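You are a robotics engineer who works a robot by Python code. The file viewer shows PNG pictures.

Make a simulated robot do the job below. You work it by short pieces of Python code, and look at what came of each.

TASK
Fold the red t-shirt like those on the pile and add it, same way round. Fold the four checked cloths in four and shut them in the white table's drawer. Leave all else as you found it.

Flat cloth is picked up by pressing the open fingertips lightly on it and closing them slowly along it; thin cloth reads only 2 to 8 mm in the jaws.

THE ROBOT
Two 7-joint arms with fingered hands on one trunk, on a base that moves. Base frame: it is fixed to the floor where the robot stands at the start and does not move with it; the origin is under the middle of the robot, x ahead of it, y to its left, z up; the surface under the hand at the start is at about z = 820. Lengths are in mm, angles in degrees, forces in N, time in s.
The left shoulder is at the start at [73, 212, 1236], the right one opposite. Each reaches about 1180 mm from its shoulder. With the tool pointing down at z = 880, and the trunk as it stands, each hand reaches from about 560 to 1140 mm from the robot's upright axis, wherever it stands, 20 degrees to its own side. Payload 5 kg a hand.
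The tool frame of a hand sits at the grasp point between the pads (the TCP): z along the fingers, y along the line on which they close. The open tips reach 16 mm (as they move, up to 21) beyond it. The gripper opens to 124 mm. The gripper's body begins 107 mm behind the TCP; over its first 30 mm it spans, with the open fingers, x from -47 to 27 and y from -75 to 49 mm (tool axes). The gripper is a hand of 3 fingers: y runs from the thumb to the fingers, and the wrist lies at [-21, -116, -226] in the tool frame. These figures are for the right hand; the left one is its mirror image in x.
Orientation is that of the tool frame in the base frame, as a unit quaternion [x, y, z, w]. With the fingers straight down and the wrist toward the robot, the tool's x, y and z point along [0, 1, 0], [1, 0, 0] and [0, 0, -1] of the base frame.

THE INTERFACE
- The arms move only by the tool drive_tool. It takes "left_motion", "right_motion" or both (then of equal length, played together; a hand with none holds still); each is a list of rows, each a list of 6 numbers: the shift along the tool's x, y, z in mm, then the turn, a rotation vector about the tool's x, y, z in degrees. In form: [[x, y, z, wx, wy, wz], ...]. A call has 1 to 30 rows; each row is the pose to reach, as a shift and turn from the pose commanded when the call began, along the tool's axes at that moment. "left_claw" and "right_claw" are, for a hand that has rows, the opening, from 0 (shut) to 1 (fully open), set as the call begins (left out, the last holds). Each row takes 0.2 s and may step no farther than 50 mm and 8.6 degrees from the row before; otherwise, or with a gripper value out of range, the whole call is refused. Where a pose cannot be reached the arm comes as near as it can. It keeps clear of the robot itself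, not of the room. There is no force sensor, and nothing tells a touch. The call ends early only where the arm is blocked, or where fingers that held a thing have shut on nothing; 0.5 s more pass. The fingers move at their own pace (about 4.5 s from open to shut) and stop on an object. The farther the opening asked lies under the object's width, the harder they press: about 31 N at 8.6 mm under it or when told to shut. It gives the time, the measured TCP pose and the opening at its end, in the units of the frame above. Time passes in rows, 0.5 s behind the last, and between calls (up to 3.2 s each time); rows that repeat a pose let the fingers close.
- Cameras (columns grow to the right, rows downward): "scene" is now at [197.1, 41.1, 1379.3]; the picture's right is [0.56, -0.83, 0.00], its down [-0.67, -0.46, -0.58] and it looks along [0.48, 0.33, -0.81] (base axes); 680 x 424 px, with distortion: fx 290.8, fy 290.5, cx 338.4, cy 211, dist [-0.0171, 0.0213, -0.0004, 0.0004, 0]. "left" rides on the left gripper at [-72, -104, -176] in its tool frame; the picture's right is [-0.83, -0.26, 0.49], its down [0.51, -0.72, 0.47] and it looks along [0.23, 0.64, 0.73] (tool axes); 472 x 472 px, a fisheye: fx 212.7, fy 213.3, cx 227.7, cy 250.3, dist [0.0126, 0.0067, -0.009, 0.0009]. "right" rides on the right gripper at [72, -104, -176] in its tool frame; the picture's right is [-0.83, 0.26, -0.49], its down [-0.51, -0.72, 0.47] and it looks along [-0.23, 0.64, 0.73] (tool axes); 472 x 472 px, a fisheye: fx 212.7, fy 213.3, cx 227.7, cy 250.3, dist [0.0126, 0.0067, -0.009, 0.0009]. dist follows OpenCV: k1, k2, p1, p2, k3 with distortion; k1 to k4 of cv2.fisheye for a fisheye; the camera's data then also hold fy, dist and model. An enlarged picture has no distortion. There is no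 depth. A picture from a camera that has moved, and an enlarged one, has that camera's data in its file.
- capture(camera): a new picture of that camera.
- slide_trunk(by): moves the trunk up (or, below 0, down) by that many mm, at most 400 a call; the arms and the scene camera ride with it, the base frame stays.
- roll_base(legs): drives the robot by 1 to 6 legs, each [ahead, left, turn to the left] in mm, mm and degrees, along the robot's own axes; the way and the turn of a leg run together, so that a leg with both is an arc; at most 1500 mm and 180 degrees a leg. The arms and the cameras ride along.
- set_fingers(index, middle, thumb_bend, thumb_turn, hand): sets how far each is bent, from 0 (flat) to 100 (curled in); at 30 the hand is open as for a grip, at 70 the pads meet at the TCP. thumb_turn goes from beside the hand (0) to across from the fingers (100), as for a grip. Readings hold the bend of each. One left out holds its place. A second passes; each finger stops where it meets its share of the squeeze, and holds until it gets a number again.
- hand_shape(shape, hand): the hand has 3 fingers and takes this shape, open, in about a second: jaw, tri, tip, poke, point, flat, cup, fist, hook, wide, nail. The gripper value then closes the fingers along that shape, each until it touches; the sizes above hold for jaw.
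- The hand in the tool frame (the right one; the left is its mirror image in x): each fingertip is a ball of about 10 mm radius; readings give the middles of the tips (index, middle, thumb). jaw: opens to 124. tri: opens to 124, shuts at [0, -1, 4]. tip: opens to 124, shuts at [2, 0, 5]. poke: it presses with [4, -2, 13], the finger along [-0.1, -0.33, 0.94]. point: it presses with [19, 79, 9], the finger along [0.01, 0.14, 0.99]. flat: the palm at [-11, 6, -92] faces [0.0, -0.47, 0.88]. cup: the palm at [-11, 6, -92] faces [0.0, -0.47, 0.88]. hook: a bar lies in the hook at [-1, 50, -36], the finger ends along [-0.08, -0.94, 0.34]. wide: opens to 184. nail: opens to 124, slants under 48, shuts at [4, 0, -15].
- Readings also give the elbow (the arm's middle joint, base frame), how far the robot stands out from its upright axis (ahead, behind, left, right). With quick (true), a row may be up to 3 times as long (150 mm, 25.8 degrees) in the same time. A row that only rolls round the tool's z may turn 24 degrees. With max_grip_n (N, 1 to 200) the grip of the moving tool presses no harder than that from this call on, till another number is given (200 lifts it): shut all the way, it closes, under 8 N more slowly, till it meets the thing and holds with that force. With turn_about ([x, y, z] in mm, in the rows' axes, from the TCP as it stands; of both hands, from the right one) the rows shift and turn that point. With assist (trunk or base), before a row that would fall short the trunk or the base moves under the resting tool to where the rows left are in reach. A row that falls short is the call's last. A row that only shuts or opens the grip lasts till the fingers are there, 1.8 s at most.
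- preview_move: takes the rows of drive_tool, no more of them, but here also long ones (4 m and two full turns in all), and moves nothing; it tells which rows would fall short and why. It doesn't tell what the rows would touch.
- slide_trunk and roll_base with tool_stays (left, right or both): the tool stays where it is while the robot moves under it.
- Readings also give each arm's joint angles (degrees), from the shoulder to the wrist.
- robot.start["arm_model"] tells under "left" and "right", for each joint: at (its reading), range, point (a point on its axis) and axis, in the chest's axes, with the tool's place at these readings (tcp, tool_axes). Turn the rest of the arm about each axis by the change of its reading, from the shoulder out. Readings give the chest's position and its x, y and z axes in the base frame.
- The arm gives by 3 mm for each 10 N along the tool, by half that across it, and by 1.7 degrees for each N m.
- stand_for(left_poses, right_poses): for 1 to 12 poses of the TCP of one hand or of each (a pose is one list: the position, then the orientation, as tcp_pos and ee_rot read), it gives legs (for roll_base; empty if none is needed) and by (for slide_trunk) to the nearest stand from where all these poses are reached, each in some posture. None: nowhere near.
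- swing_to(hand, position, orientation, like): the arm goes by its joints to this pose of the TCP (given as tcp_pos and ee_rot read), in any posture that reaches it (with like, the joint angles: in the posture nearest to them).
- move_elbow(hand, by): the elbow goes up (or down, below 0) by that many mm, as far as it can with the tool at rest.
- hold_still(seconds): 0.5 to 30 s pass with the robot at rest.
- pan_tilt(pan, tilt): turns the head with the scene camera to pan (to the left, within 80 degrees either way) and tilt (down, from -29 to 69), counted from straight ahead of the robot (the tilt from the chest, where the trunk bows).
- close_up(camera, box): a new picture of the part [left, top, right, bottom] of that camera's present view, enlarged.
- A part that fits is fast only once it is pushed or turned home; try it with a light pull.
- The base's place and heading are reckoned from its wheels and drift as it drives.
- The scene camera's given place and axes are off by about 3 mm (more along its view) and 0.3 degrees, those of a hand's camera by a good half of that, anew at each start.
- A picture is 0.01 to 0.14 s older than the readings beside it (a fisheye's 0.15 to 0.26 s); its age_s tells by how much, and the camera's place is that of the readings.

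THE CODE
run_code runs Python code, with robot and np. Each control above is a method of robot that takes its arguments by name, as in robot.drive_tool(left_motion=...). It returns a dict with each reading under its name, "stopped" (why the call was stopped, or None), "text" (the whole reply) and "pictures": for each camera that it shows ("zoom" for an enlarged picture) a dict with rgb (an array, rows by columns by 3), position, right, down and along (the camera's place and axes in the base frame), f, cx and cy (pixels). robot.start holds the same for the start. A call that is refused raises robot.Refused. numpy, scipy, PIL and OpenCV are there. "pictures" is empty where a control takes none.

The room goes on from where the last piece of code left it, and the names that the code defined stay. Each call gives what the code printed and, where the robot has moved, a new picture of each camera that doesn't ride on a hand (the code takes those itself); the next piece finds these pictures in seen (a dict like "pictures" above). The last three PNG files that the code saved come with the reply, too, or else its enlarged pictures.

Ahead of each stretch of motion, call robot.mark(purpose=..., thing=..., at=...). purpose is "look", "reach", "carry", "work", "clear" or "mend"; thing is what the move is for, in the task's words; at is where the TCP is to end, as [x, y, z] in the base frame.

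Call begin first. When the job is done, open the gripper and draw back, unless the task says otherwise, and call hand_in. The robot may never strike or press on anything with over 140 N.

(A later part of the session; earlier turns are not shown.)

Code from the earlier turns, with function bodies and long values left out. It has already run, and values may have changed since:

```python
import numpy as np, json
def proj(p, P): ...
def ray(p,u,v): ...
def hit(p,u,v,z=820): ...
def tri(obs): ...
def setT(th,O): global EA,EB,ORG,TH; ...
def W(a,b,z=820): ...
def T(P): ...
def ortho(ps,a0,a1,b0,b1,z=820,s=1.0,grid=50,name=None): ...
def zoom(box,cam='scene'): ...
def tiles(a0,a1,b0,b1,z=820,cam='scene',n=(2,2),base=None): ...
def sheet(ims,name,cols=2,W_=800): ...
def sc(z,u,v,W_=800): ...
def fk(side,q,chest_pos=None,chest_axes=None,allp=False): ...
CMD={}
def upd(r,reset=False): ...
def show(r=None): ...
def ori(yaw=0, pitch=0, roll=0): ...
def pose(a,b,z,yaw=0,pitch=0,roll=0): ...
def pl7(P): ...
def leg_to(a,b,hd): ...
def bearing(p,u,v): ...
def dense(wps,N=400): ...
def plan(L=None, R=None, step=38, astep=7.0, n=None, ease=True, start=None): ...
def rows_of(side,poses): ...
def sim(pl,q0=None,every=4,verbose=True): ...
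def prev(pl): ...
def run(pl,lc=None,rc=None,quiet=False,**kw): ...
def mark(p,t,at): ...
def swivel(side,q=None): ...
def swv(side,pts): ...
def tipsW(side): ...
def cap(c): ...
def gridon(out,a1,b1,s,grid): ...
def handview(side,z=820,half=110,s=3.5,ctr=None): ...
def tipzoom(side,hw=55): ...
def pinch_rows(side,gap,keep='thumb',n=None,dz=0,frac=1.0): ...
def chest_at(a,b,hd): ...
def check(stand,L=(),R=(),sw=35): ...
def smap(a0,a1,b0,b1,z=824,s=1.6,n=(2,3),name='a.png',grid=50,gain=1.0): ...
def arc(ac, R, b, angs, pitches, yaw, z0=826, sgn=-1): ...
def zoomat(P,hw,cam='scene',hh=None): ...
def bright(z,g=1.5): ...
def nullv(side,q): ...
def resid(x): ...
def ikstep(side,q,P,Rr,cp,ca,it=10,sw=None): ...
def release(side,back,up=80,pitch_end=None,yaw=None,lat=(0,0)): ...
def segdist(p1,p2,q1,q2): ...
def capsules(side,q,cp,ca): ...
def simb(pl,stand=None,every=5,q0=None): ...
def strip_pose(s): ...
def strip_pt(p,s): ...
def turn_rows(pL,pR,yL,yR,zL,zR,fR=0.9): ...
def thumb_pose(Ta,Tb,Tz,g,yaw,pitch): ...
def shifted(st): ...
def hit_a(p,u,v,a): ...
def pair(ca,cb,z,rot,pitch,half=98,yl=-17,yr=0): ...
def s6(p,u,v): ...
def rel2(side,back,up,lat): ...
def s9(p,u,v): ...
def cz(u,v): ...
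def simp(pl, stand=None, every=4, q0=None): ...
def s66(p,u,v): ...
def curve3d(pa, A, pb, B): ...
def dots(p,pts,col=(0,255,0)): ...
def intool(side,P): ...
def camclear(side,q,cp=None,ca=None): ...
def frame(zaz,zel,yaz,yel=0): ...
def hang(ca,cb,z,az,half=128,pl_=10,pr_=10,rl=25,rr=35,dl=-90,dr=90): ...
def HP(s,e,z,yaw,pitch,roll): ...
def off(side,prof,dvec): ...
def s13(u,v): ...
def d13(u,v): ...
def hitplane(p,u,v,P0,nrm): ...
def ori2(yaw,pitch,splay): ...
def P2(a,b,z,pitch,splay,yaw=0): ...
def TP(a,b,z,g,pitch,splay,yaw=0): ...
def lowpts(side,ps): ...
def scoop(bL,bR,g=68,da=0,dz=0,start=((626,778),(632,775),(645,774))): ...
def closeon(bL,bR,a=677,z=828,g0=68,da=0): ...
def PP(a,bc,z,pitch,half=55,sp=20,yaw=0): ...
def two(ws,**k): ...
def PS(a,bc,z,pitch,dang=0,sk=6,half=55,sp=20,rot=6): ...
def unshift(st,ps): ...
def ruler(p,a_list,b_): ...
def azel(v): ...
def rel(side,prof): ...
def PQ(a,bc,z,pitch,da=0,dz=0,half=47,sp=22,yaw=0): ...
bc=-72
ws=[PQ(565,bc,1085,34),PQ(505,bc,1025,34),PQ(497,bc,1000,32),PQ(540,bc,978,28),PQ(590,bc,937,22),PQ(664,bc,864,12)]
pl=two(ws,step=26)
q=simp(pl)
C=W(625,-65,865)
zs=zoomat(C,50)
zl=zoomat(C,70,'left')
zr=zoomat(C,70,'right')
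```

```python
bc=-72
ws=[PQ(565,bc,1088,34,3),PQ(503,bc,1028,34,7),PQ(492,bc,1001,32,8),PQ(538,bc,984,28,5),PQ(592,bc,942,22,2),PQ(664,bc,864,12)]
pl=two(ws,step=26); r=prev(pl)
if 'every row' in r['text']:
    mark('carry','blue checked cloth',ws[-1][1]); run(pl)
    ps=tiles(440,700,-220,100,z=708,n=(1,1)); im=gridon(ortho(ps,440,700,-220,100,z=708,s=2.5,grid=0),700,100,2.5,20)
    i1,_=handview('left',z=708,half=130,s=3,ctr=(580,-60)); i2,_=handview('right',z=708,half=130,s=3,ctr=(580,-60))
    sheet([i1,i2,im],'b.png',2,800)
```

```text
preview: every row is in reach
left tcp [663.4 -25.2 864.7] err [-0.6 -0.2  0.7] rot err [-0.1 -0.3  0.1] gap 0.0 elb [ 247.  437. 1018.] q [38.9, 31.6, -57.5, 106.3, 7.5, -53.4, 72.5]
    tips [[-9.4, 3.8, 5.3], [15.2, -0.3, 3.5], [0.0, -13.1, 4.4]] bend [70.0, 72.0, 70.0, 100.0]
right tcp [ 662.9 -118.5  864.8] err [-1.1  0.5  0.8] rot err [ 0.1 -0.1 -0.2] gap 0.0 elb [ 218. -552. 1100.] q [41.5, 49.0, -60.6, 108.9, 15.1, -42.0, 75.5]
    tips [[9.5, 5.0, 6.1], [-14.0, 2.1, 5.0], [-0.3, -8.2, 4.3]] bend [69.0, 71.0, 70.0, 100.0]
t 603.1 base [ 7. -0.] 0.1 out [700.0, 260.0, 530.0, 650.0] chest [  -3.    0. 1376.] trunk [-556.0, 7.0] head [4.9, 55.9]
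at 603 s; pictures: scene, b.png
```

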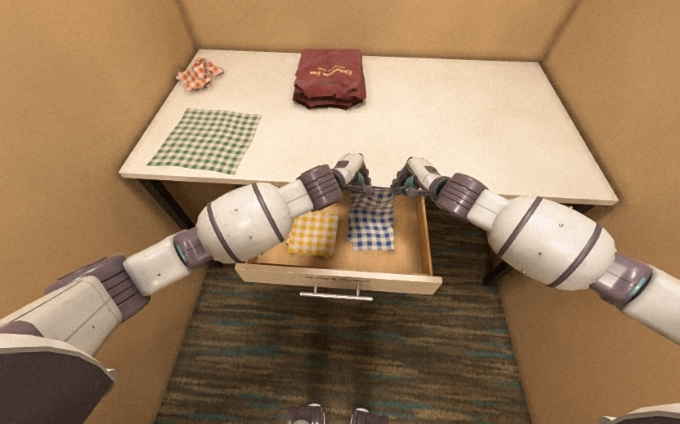

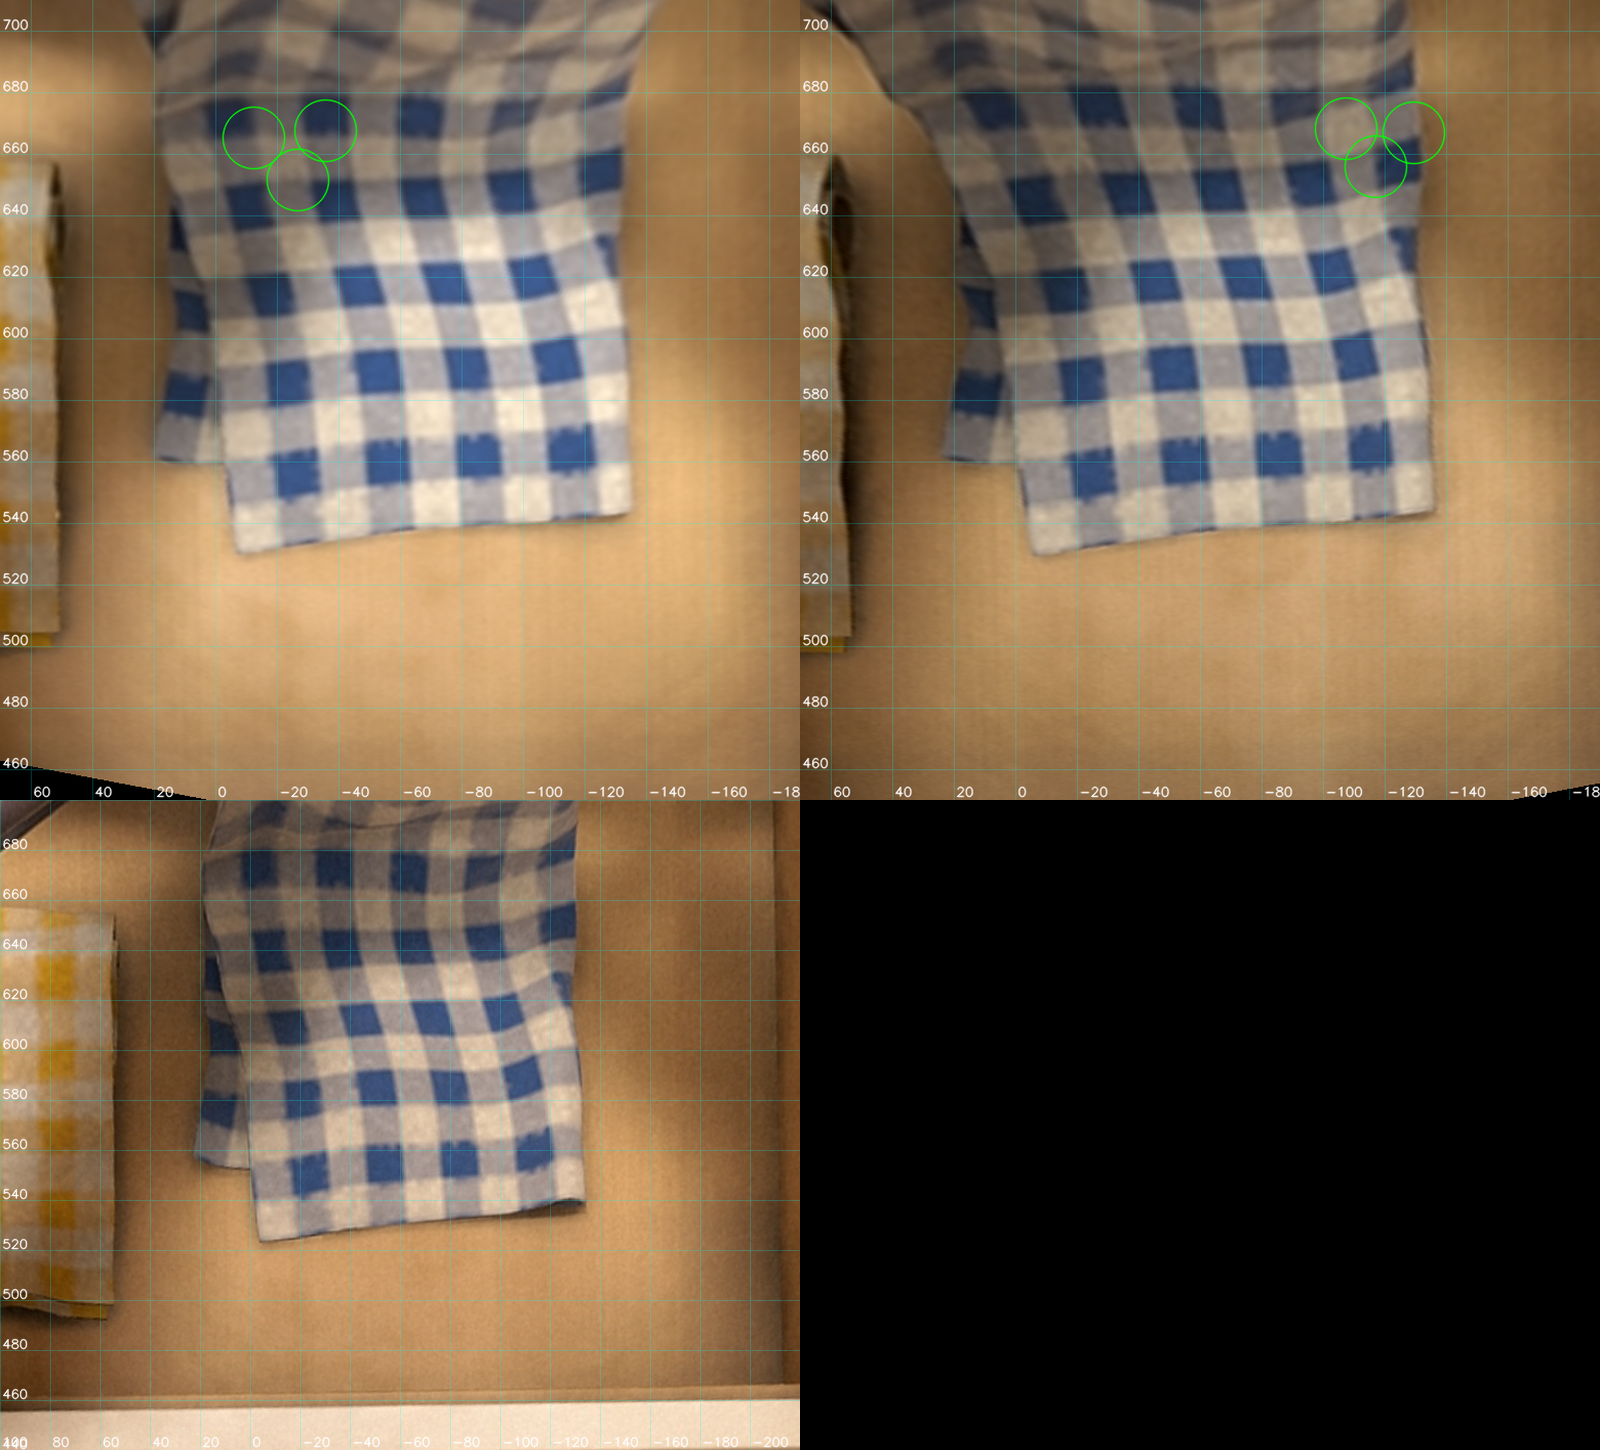

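```python
ws=[PQ(643,bc,848,13,-1),PQ(610,bc,810,16,-2),PQ(589,bc,768,20,-3),PQ(581,bc,742,22,-3)]
pl=two(ws,step=20); r=prev(pl); simp(pl); print(lowpts('left',ws[-1][0]),lowpts('right',ws[-1][1]))
if 'every row' in r['text']:
    mark('work','blue checked cloth',ws[-1][1]); run(pl)
    C=W(590,-65,720)
    zs=zoomat(C,45); zl=zoomat(C,100,'left'); zr=zoomat(C,100,'right')
    ps=tiles(440,720,-220,100,z=712,n=(1,1)); im=gridon(ortho(ps,440,720,-220,100,z=712,s=2.5,grid=0),720,100,2.5,20)
    sheet([zl,zr,im],'b.png',2,800)
```

```text
preview: every row is in reach
left plain: elbow end [125. 423. 956.] b range 423.0 442.0 z min 956.0 q [ 20.  30. -55. 103. -25. -39.  85.] e 0.0
right plain: elbow end [  99. -520. 1015.] b range -553.0 -520.0 z min 1015.0 q [ 18.  43. -50. 104. -22. -29.  90.] e 0.0
{'wrist': array([395.,  79., 886.]), 'cam': array([410., -26., 879.]), 'body': array([479.,  24., 805.])} {'wrist': array([ 401., -223.,  886.]), 'cam': array([ 416., -118.,  879.]), 'body': array([ 485., -168.,  805.])}
left tcp [578.  -25.2 742.4] err [-0.  -0.2  0.4] rot err [ 0.1  0.1 -0. ] gap 0.0 elb [126. 424. 956.] q [20.8, 29.8, -55.7, 102.9, -25.0, -39.9, 84.8]
    tips [[-9.4, 3.8, 5.3], [15.2, -0.3, 3.5], [0.0, -13.1, 4.4]] bend [70.0, 72.0, 70.0, 100.0]
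right tcp [ 582.7 -118.9  742.9] err [-1.3  0.1  0.9] rot err [ 0.1  0.2 -0.2] gap 0.0 elb [  98. -522. 1015.] q [17.6, 43.7, -50.3, 104.8, -21.9, -29.2, 89.7]
    tips [[9.5, 5.0, 6.1], [-14.0, 2.1, 5.0], [-0.1, -10.4, 4.4]] bend [69.0, 71.0, 70.0, 100.0]
t 606.1 base [ 7. -0.] 0.1 out [620.0, 260.0, 520.0, 620.0] chest [-1.000e+00 -0.000e+00  1.376e+03] trunk [-556.0, 7.0] head [4.9, 55.9]
at 606 s; pictures: scene, b.png
```

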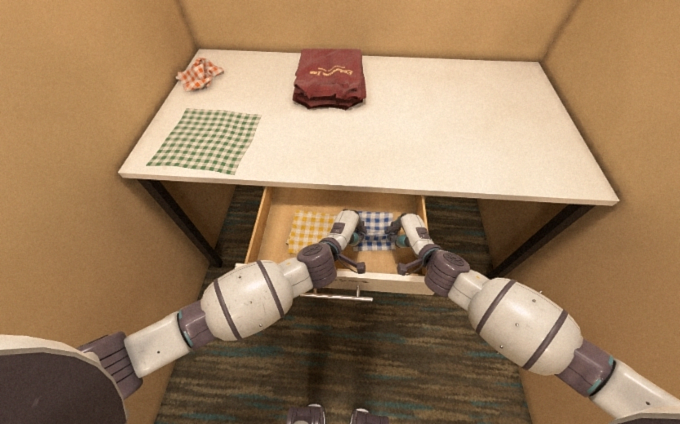

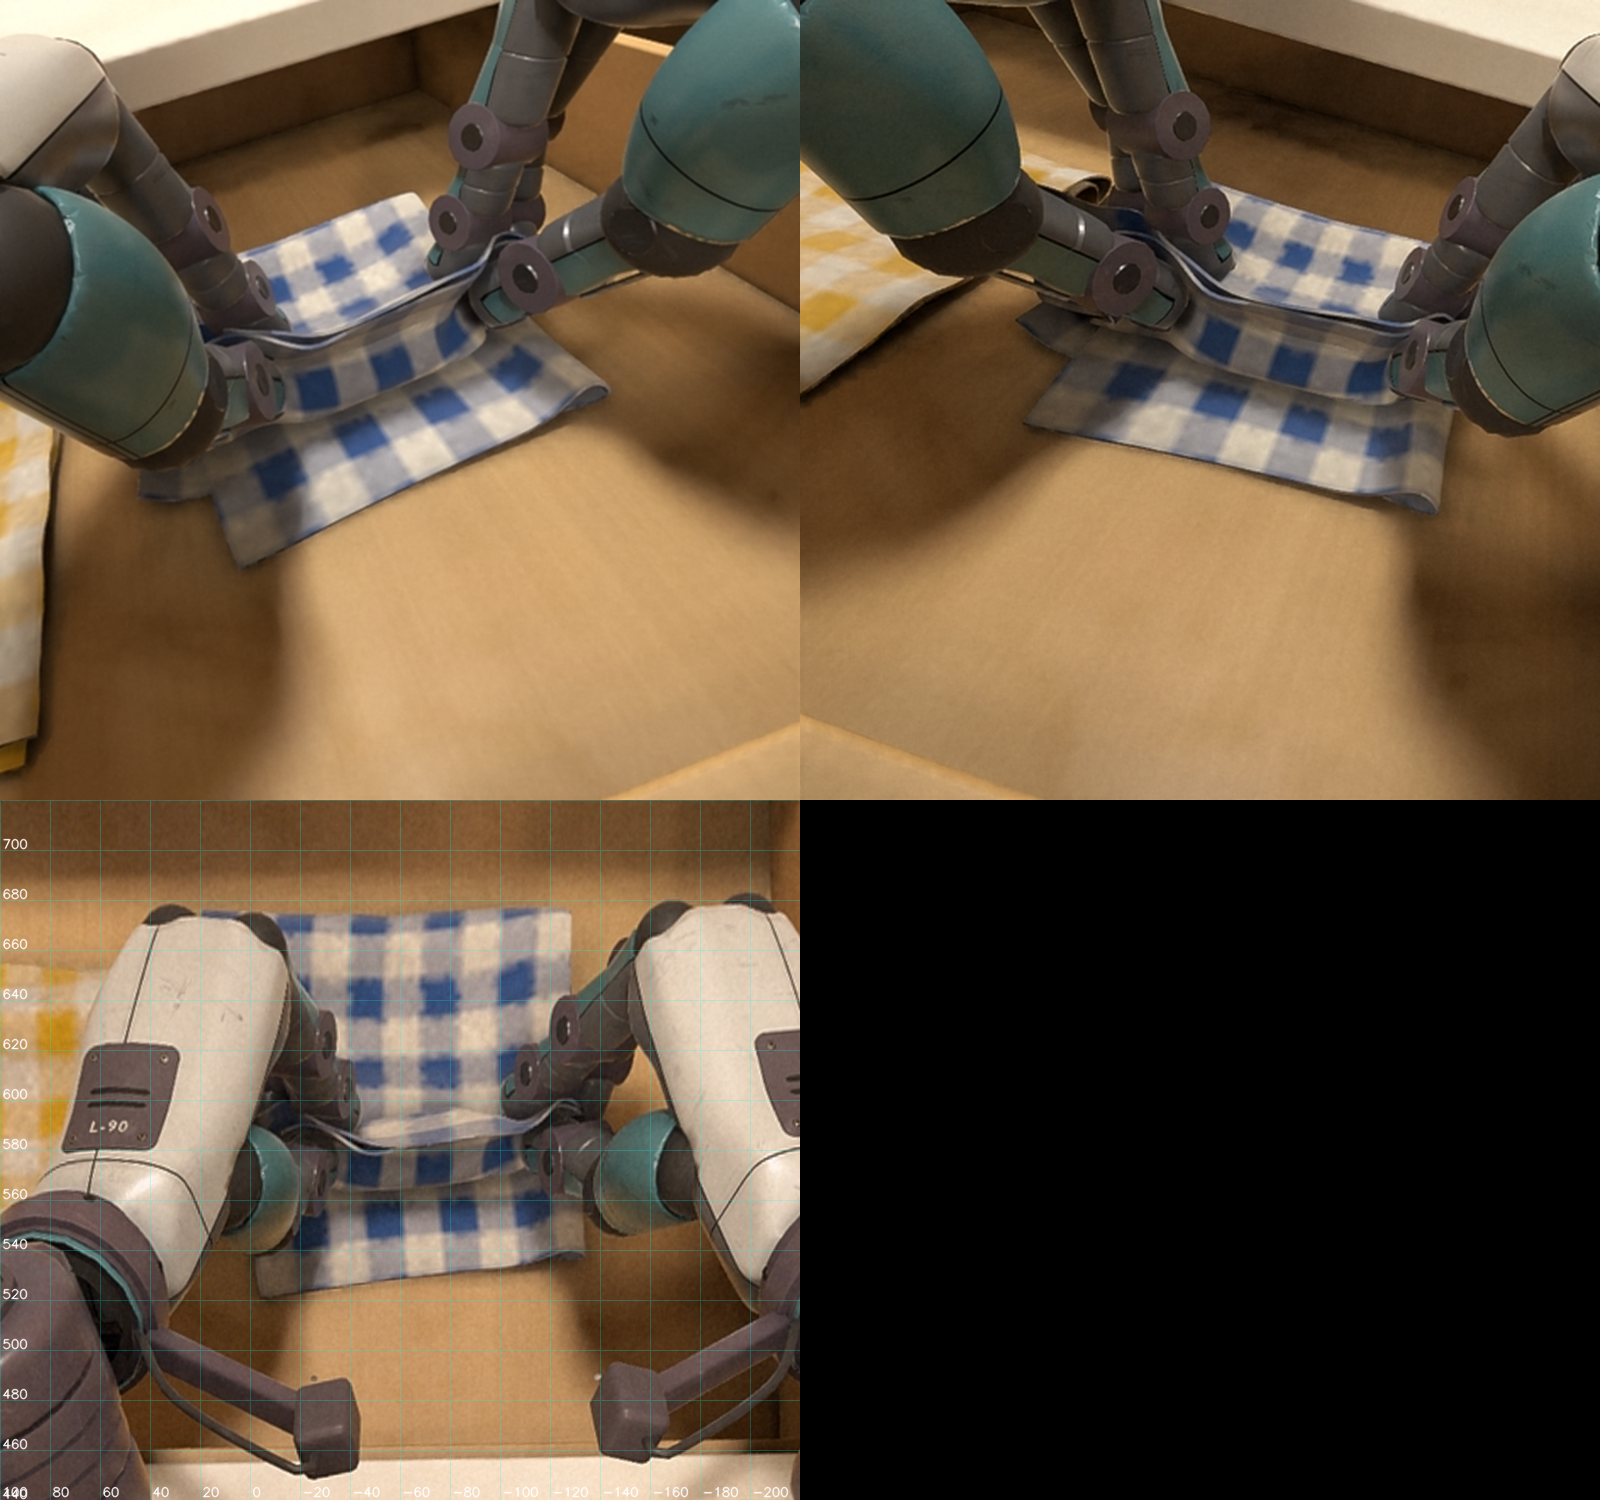

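```python
pre={k:off(k,[(4,-1),(8,-2)],(-1,0)) for k in ('left','right')}
run(pre,quiet=True)
prof=[(1,1),(2,2),(3,4),(4,8),(5,16),(5,30)]
rl={k:off(k,prof,(-1,0)) for k in ('left','right')}
st={k:v[-1] for k,v in rl.items()}
Lw=[P2(572,-10,830,22,-20),P2(600,60,905,20,-14),P2(650,170,945,14,-6,-8)]
Rw=[P2(578,-128,830,22,22),P2(600,-160,905,26,18),P2(640,-190,945,32,12)]
p2=plan(Lw,Rw,start=st,step=34)
pl={k:rl[k]+p2[k] for k in rl}; r=prev(pl); simp(pl)
if 'every row' in r['text']:
    mark('clear','blue checked cloth',Rw[-1]); run(pl,lc=0.45,rc=0.45)
    ps=tiles(440,720,-220,260,z=712,n=(1,2)); im=gridon(ortho(ps,440,720,-220,260,z=712,s=1.7,grid=0),720,260,1.7,20)
    zl=zoomat(W(600,-60,715),60,'left'); zr=zoomat(W(600,-60,715),70,'right')
    sheet([zl,zr,im],'b.png',2,800)
```

```text
preview: every row is in reach
left plain: elbow end [ 207.  577. 1125.] b range 425.0 577.0 z min 955.0 q [ 42.  53. -54. 119.  20. -56.  58.] e 0.0
right plain: elbow end [ 137. -590. 1103.] b range -593.0 -522.0 z min 1014.0 q [ 27.  55. -48. 122. -13. -45.  82.] e 0.0
left tcp [649.6 170.1 945.7] err [-0.4  0.1  0.7] rot err [-0.4  0.1 -0.2] gap 55.5 elb [ 204.  575. 1122.] q [41.5, 52.7, -52.8, 118.8, 19.6, -56.0, 58.0]
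    tips [[-8.2, 38.4, 4.4], [15.9, 36.7, 5.6], [0.4, -39.4, 3.5]] bend [52.0, 52.0, 52.0, 100.0]
right tcp [ 637.8 -190.1  945.3] err [-2.2 -0.1  0.3] rot err [0.1 0.1 0.1] gap 55.1 elb [ 137. -592. 1106.] q [27.6, 55.8, -48.5, 121.8, -13.5, -45.4, 82.8]
    tips [[8.0, 37.2, 5.5], [-15.2, 37.3, 5.4], [-0.1, -39.1, 4.1]] bend [52.0, 52.0, 52.0, 100.0]
t 612.1 base [ 7. -0.] 0.1 out [720.0, 260.0, 670.0, 690.0] chest [  -2.    0. 1376.] trunk [-556.0, 7.0] head [4.9, 55.9]
at 612 s; pictures: scene, b.png
```

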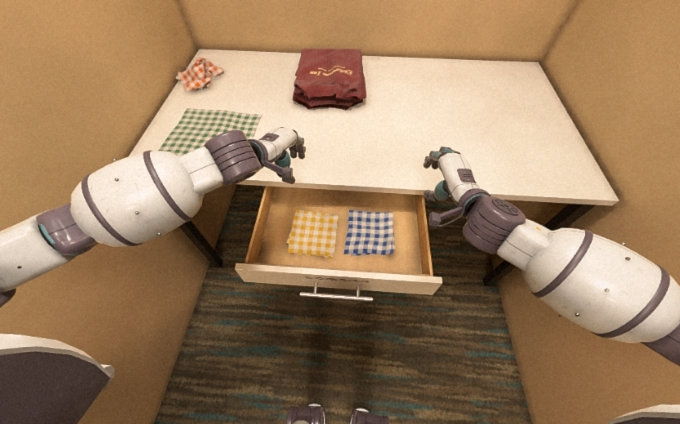

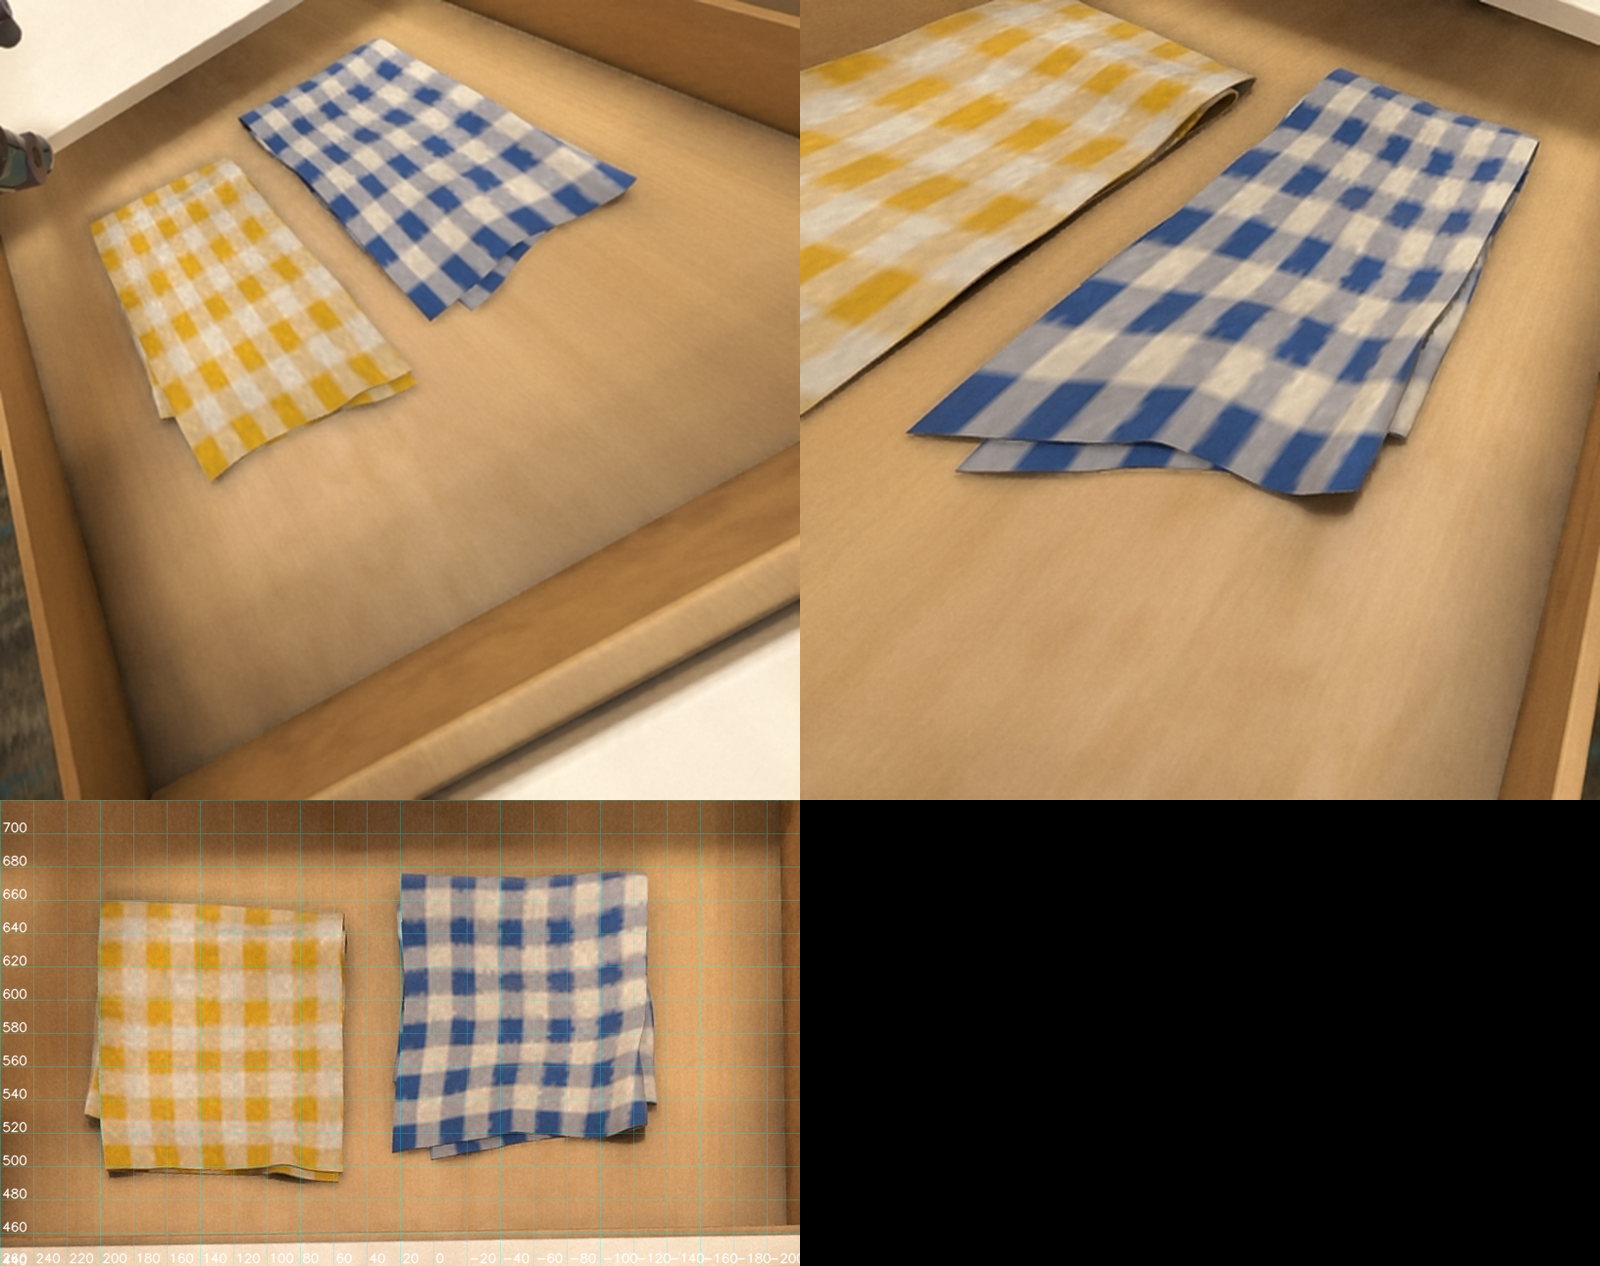

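```python
mark('reach','green checked cloth',W(860,470,836))
upd(robot.roll_base(legs=[leg_to(104,40,0)]),True); show()
ps=smap(660,1080,320,760,z=821,s=1.8,n=(1,1),name='a.png',grid=20)
```

```text
left tcp [745.  208.4 946.8] err [0. 0. 0.] rot err [0. 0. 0.] gap 55.5 elb [ 302.  616. 1124.] q [41.8, 52.8, -53.0, 118.7, 20.5, -55.8, 57.4]
    tips [[-8.2, 38.4, 4.4], [15.9, 36.7, 5.6], [0.4, -39.4, 3.5]] bend [52.0, 52.0, 52.0, 100.0]
right tcp [ 732.9 -151.7  945.5] err [0. 0. 0.] rot err [0. 0. 0.] gap 55.1 elb [ 232. -552. 1105.] q [27.6, 55.8, -48.5, 121.8, -13.5, -45.4, 82.8]
    tips [[8.0, 37.2, 5.5], [-15.2, 37.3, 5.4], [-0.1, -39.1, 4.1]] bend [52.0, 52.0, 52.0, 100.0]
t 613.9 base [108.  43.] -0.2 out [720.0, 260.0, 670.0, 690.0] chest [  93.   40. 1376.] trunk [-556.0, 7.0] head [4.9, 55.9]
at 614 s; pictures: scene, a.png
```

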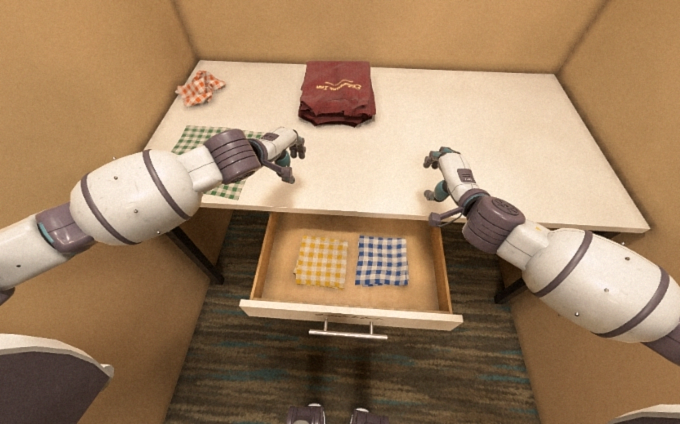

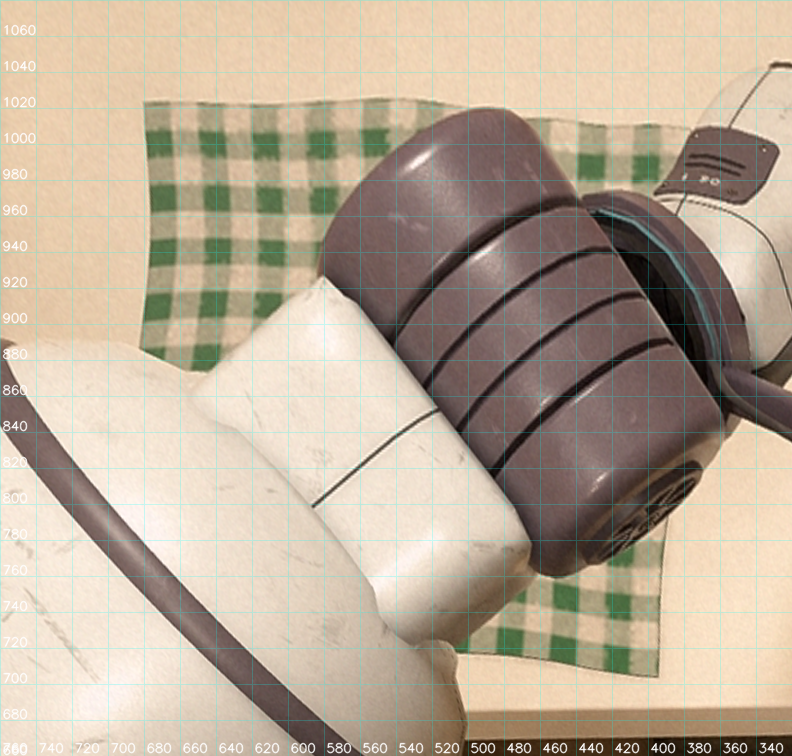

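```python
Lw=[pose(810,360,930,6,4),pose(866,470,868,12,-1)]
p1=plan(L=Lw,step=36); dn=[pose(866,478,z,12,-1) for z in (850,842,837,834.5)]
pl={'left':p1['left']+dn}; q=simp(pl)
for m in range(2,len(pl['left']),3): simp({'left':pl['left'][:m]})
```

```text
left plain: elbow end [ 337.  608. 1144.] b range 608.0 629.0 z min 1128.0 q [ 49.  51. -53.  81.  38. -53.  44.] e 0.0
left plain: elbow end [ 302.  621. 1133.] b range 618.0 621.0 z min 1128.0 q [ 43.  54. -53. 117.  23. -57.  57.] e 0.0
left plain: elbow end [ 308.  629. 1150.] b range 618.0 629.0 z min 1128.0 q [ 45.  55. -52. 111.  28. -60.  55.] e 0.0
left plain: elbow end [ 321.  628. 1161.] b range 618.0 629.0 z min 1128.0 q [ 49.  55. -52. 100.  34. -62.  51.] e 0.0
left plain: elbow end [ 332.  620. 1158.] b range 618.0 629.0 z min 1128.0 q [ 50.  54. -52.  89.  38. -58.  46.] e 0.0
left plain: elbow end [ 337.  612. 1150.] b range 612.0 629.0 z min 1128.0 q [ 50.  52. -52.  82.  39. -54.  44.] e 0.0
at 614 s; pictures: none, as the robot has not moved
```

```python
dn=[pose(866,478,z,4,-1) for z in (850,842,837,834.5)]
p1=plan(L=[pose(810,360,930,0,4),pose(866,470,868,4,-1)],step=36)
pl={'left':p1['left']+dn}
p2=plan(L=[pose(864,300,834.5,5,-1),pose(856,100,834.5,7,-1),pose(836,0,834.5,7.5,-1),pose(817,-23,834.5,7.5,-1)],start={'left':dn[-1]},step=28)
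full={'left':pl['left']+p2['left']}; r=prev(full); q=simp(full); print(len(pl['left']),len(p2['left']))
# right hand waits aside, clear of the left one
pr=plan(R=[P2(690,-230,935,42,16)],n=len(pl['left'])); pl['right']=pr['right']
simb({'left':p2['left'],'right':[pr['right'][-1]]*len(p2['left'])},every=0)
if 'every row' in r['text']:
    mark('reach','green checked cloth',dn[-1]); run(pl,lc=0.7,rc=0.55)
    i1,_=handview('left',z=821,half=200,s=2,ctr=(860,520)); sheet([i1],'a.png',1,800)
```

```text
preview: every row is in reach
left plain: elbow end [ 451.  348. 1048.] b range 348.0 635.0 z min 1048.0 q [ 53.  15. -64.  87.  13. -81.  67.] e 0.0
17 29
arms apart 91 max ik err 0.0 b range -499 608
left tcp [867.5 478.8 837.9] err [1.5 0.8 3.4] rot err [-0.9  0.1 -0. ] gap 87.0 elb [ 336.  614. 1151.] q [49.5, 52.6, -53.4, 80.3, 44.0, -48.0, 33.5]
    tips [[-7.9, 53.0, 5.2], [14.4, 51.3, 4.8], [0.3, -53.1, 4.0]] bend [42.0, 43.0, 42.0, 99.0]
right tcp [ 689.9 -229.2  935.3] err [-0.1  0.8  0.3] rot err [ 0.2 -0.   0.2] gap 67.3 elb [ 131. -582. 1125.] q [5.4, 61.2, -31.9, 120.4, -42.9, -29.3, 107.4]
    tips [[8.5, 44.5, 5.2], [-15.9, 42.9, 5.3], [0.2, -45.5, 4.2]] bend [48.0, 48.0, 48.0, 100.0]
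t 618.5 base [108.  43.] -0.2 out [850.0, 260.0, 660.0, 720.0] chest [  92.   40. 1376.] trunk [-556.0, 7.0] head [4.9, 55.9]
at 619 s; pictures: scene, a.png
```

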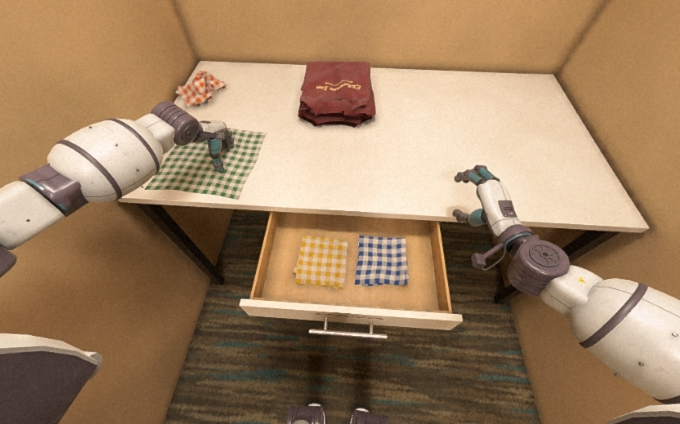

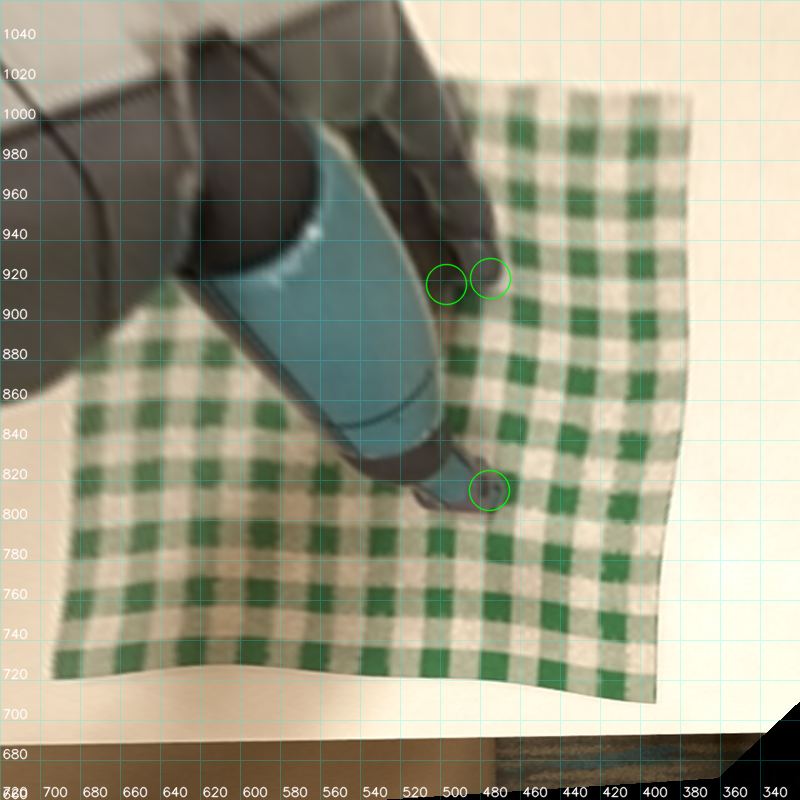

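```python
p2=plan(L=[pose(865,300,835,5,-1),pose(860,100,835,7,-1),pose(848,-20,835,7.5,-1)],step=28)
mark('work','green checked cloth',p2['left'][-1]); run(p2)
i1,_=handview('left',z=821,half=200,s=2,ctr=(840,35)); zr=zoomat(W(760,30,820),80,'right'); sheet([i1,zr],'a.png',2,800)
```

```text
left tcp [849.6 -19.7 838.1] err [1.6 0.3 3.1] rot err [-0.5  0.1 -0.2] gap 88.2 elb [ 464.  337. 1058.] q [54.5, 14.0, -63.6, 81.7, 13.2, -78.0, 65.7]
    tips [[-7.9, 53.0, 5.2], [15.5, 53.1, 5.6], [0.3, -53.1, 4.0]] bend [42.0, 42.0, 42.0, 99.0]
right tcp [ 690.8 -229.1  936.2] err [0.8 0.9 1.2] rot err [ 0.2 -0.   0.2] gap 67.3 elb [ 131. -582. 1125.] q [5.4, 61.2, -31.9, 120.4, -42.9, -29.3, 107.4]
    tips [[8.5, 44.5, 5.2], [-15.9, 42.9, 5.3], [0.2, -45.5, 4.2]] bend [48.0, 48.0, 48.0, 100.0]
t 624.6 base [108.  43.] -0.2 out [830.0, 260.0, 390.0, 720.0] chest [  92.   40. 1376.] trunk [-556.0, 7.0] head [4.9, 55.9]
at 625 s; pictures: scene, a.png
```

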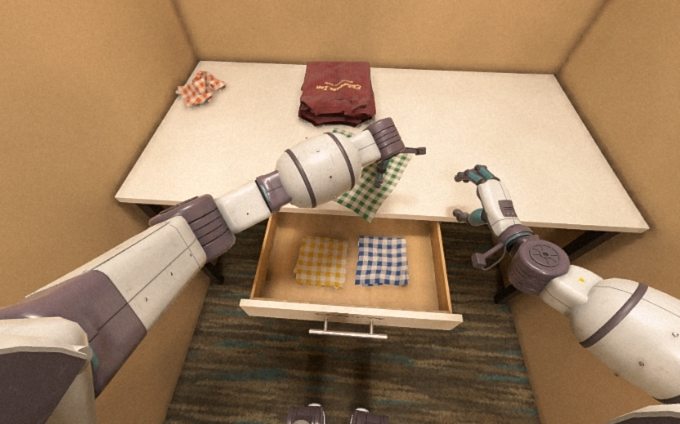

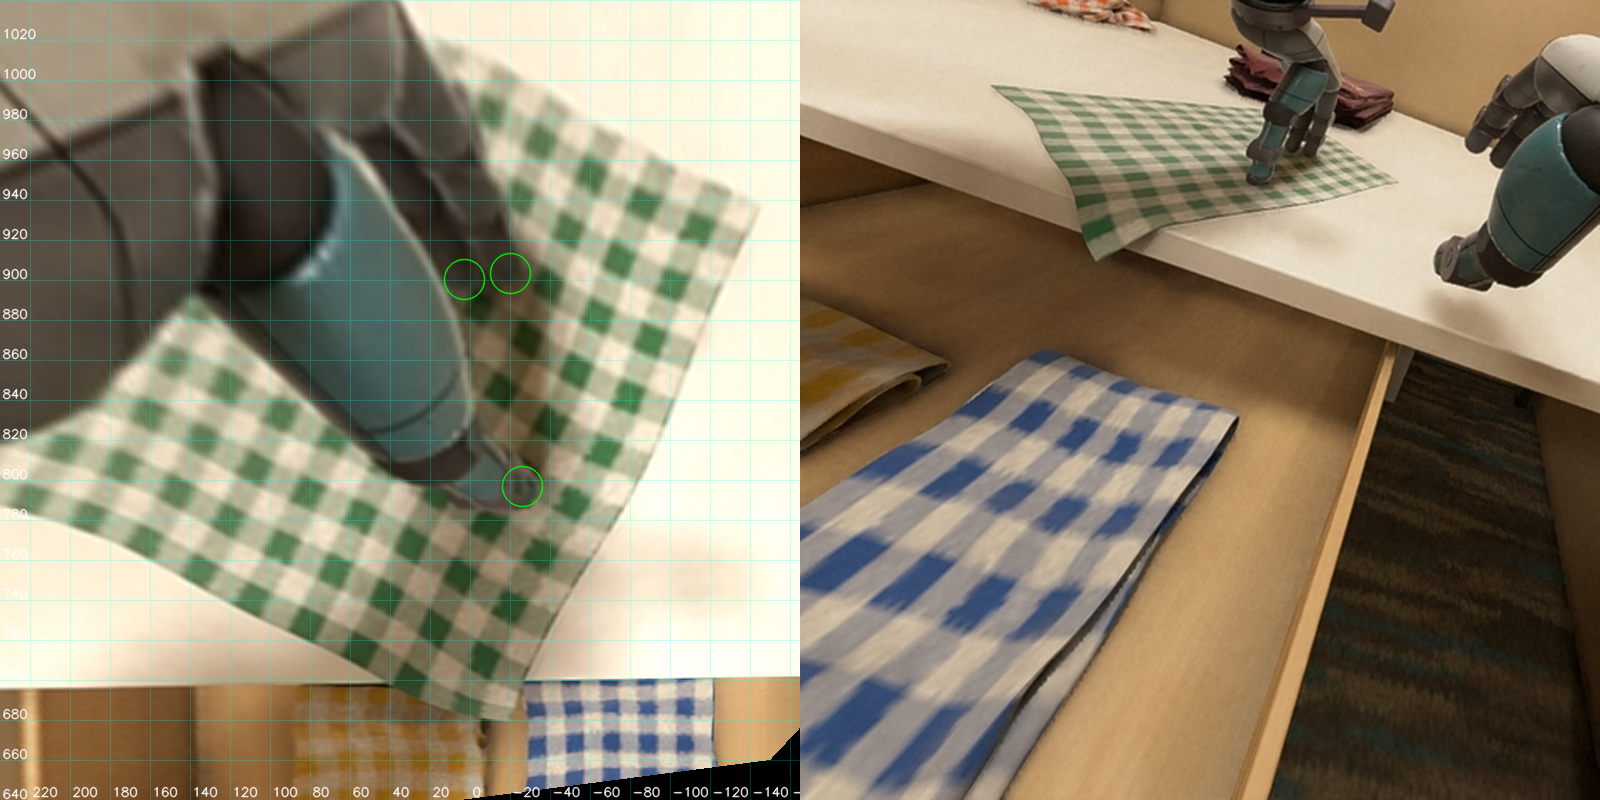

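```python
rows=[pose(848,-20,834.2,7.5,-0.3),pose(848,-20,833.6,7.5,0.2)]
p2=plan(L=[pose(852,-30,833.6,22,0.2),pose(842,-40,833.6,34,0.2)],start={'left':rows[-1]},step=8,astep=4)
pl={'left':rows+p2['left']}; r=prev(pl); q=simp(pl)
if 'every row' in r['text']: run(pl)
i1,_=handview('left',z=821,half=200,s=2,ctr=(840,35)); zr=zoomat(W(760,30,820),80,'right'); sheet([i1,zr],'a.png',2,800)
```

```text
preview: every row is in reach
left plain: elbow end [ 462.  263. 1046.] b range 263.0 338.0 z min 1046.0 q [ 53.   5. -61.  75.   3. -94.  86.] e 0.0
left tcp [843.5 -39.6 836.7] err [1.5 0.4 3.1] rot err [-0.7 -0.2  0.2] gap 87.8 elb [ 464.  264. 1046.] q [53.4, 5.2, -61.3, 75.3, 2.8, -93.8, 86.4]
    tips [[-7.9, 53.0, 5.2], [14.2, 54.7, 5.5], [0.3, -53.1, 4.0]] bend [42.0, 42.0, 42.0, 99.0]
right tcp [ 690.9 -229.   936.1] err [0.9 1.  1.1] rot err [ 0.2 -0.   0.2] gap 67.3 elb [ 131. -582. 1125.] q [5.5, 61.3, -31.8, 120.5, -42.8, -29.3, 107.4]
    tips [[8.5, 44.5, 5.2], [-15.9, 42.9, 5.3], [0.2, -45.5, 4.2]] bend [48.0, 48.0, 48.0, 100.0]
t 627.8 base [108.  43.] -0.2 out [810.0, 260.0, 310.0, 720.0] chest [  93.   40. 1376.] trunk [-556.0, 7.0] head [4.9, 55.9]
at 628 s; pictures: scene, a.png
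```

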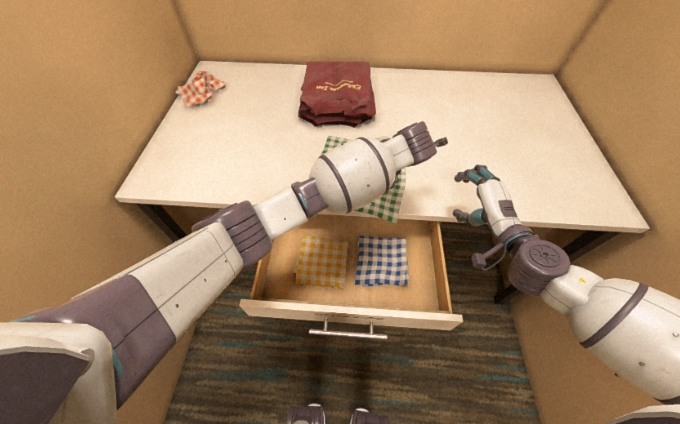

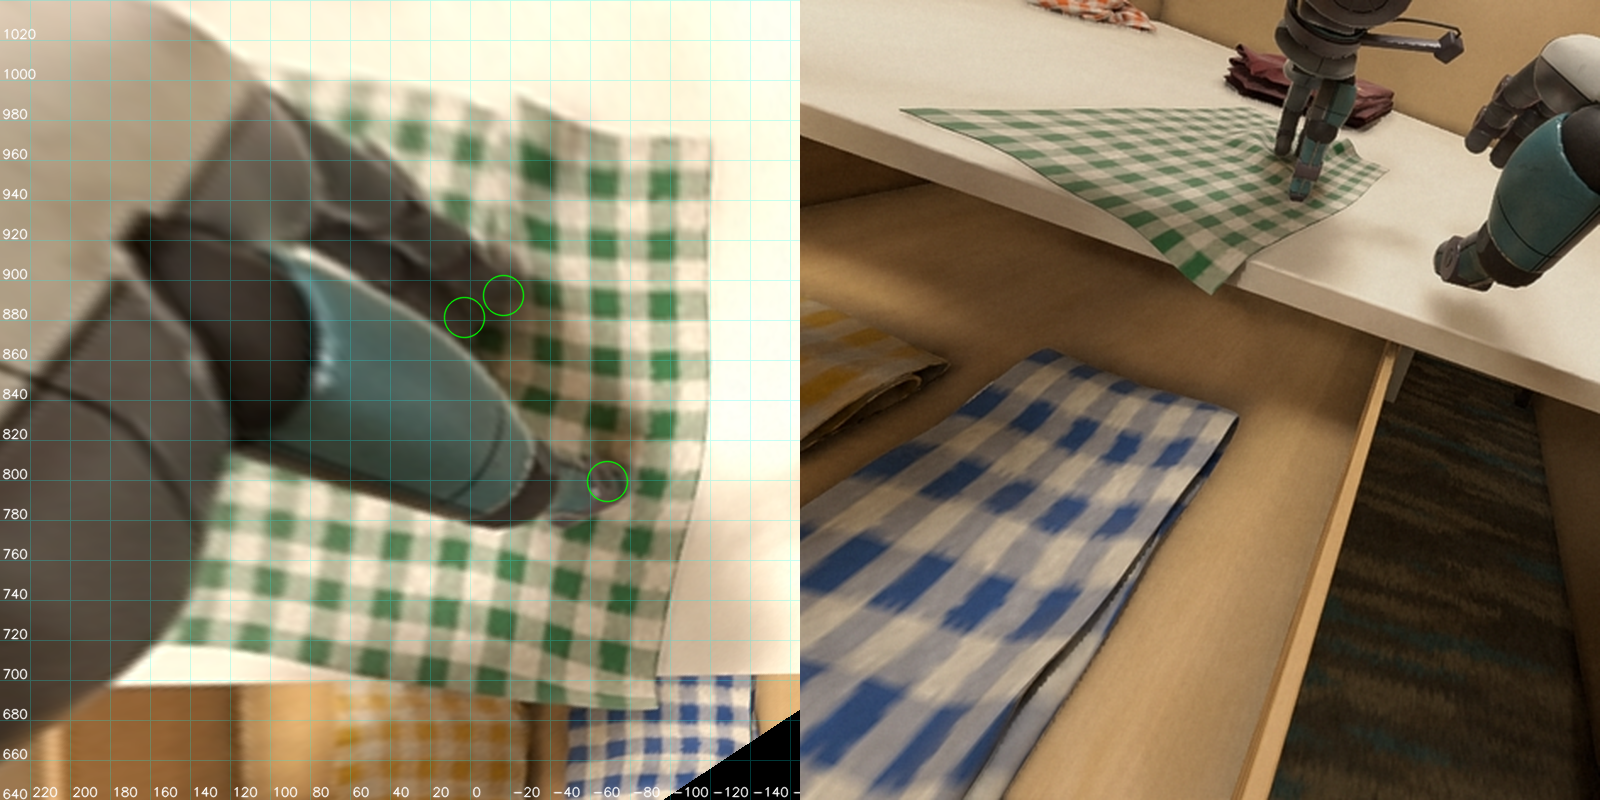

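```python
def FP(side,a,b,z,g=68,pitch=50,sp=20):
    # pose from the middle fingertip's centre
    s=-sp if side=='left' else sp; Rr=ori2(0,pitch,s); x=15.5 if side=='left' else -15.5
    return (W(a,b,z)-Rr.apply([x,g/2+10,5]),Rr)
up=off('left',[(0,6),(0,18),(0,40)],(0,0)); st={'left':up[-1],'right':CMD['right']}
Lw=[pose(780,40,925,18,14),P2(680,165,925,40,-16,4),TP(625,172,830,68,50,-20),TP(640,172,782,68,50,-20)]
Rw=[P2(670,-200,930,44,17),P2(655,-130,910,47,19),TP(622,-70,830,68,50,20),TP(630,-62,782,68,50,20)]
p3=plan(Lw,Rw,start=st,step=36,astep=7.5)
pl={'left':up+p3['left'],'right':[CMD['right']]*3+p3['right']}; print(len(pl['left']))
r=prev(pl); q=simp(pl); simb(pl,every=0); print([camclear(s,q[s]) for s in q])
print([T(w[0]+w[1].apply([0,-44,3])).round()[[0,2]].tolist() for w in pl['left']])
print([T(w[0]+w[1].apply([15,44,5])).round()[[0,2]].tolist() for w in pl['left']][-6:])
```

```text
24
preview: every row is in reach
left plain: elbow end [ 222.  601. 1063.] b range 264.0 627.0 z min 1047.0 q [ 26.  51. -71. 107. -76. -48. 134.] e 0.0
right plain: elbow end [  91. -430.  969.] b range -581.0 -430.0 z min 969.0 q [  1.  35. -37. 108. -85. -26. 123.] e 0.0
arms apart 87 max ik err 0.0 b range -499 536
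[(106, 0), (106, 0)]
[[806.0, 836.0], [806.0, 848.0], [806.0, 870.0], [801.0, 875.0], [795.0, 881.0], [789.0, 887.0], [781.0, 894.0], [771.0, 901.0], [760.0, 908.0], [747.0, 912.0], [732.0, 910.0], [715.0, 907.0], [696.0, 904.0], [678.0, 901.0], [662.0, 898.0], [650.0, 895.0], [639.0, 884.0], [629.0, 862.0], [625.0, 840.0], [625.0, 824.0], [628.0, 811.0], [631.0, 800.0], [635.0, 791.0], [640.0, 782.0]]
[[688.0, 901.0], [687.0, 887.0], [690.0, 874.0], [693.0, 863.0], [697.0, 854.0], [702.0, 845.0]]
at 628 s; pictures: scene
```

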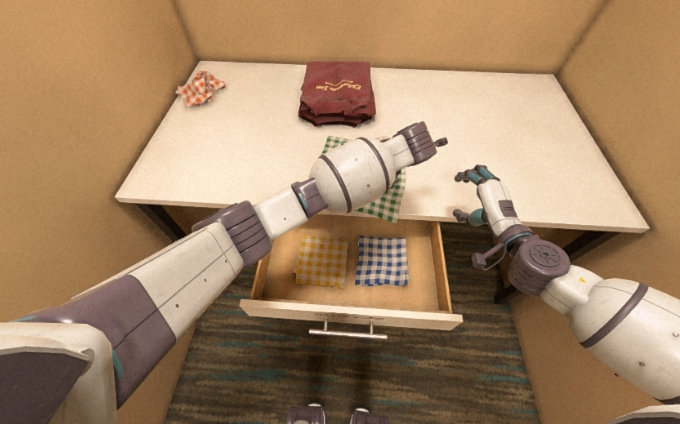

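```python
mark('reach','green checked cloth',Lw[-1]); run(pl,lc=0.55,rc=0.55)
ps=tiles(640,1040,-160,260,z=821,n=(1,1)); im=gridon(ortho(ps,640,1040,-160,260,z=821,s=1.9,grid=0),1040,260,1.9,20)
zl=zoomat(W(720,150,820),90,'left'); zr=zoomat(W(700,-40,820),90,'right')
sheet([zl,zr,im],'b.png',2,800)
```

```text
left tcp [666.4 173.4 816.5] err [ 0.3  0.4 -1. ] rot err [-0.2  0.1 -0. ] gap 67.3 elb [ 221.  601. 1062.] q [25.6, 50.8, -70.4, 106.9, -76.1, -48.4, 133.7]
    tips [[-7.8, 42.9, 5.1], [14.9, 43.1, 4.9], [0.2, -44.8, 3.7]] bend [48.0, 48.0, 48.0, 100.0]
right tcp [656.6 -62.6 816.7] err [ 0.4  0.4 -0.8] rot err [-0.1  0.  -0.1] gap 67.3 elb [  93. -431.  970.] q [1.5, 35.4, -37.2, 107.8, -85.5, -26.7, 123.6]
    tips [[8.5, 44.5, 5.2], [-15.9, 42.9, 5.3], [0.2, -45.5, 4.2]] bend [48.0, 48.0, 48.0, 100.0]
t 633.8 base [108.  43.] -0.2 out [610.0, 260.0, 650.0, 570.0] chest [  94.   40. 1376.] trunk [-556.0, 7.0] head [4.9, 55.9]
at 634 s; pictures: scene, b.png
```

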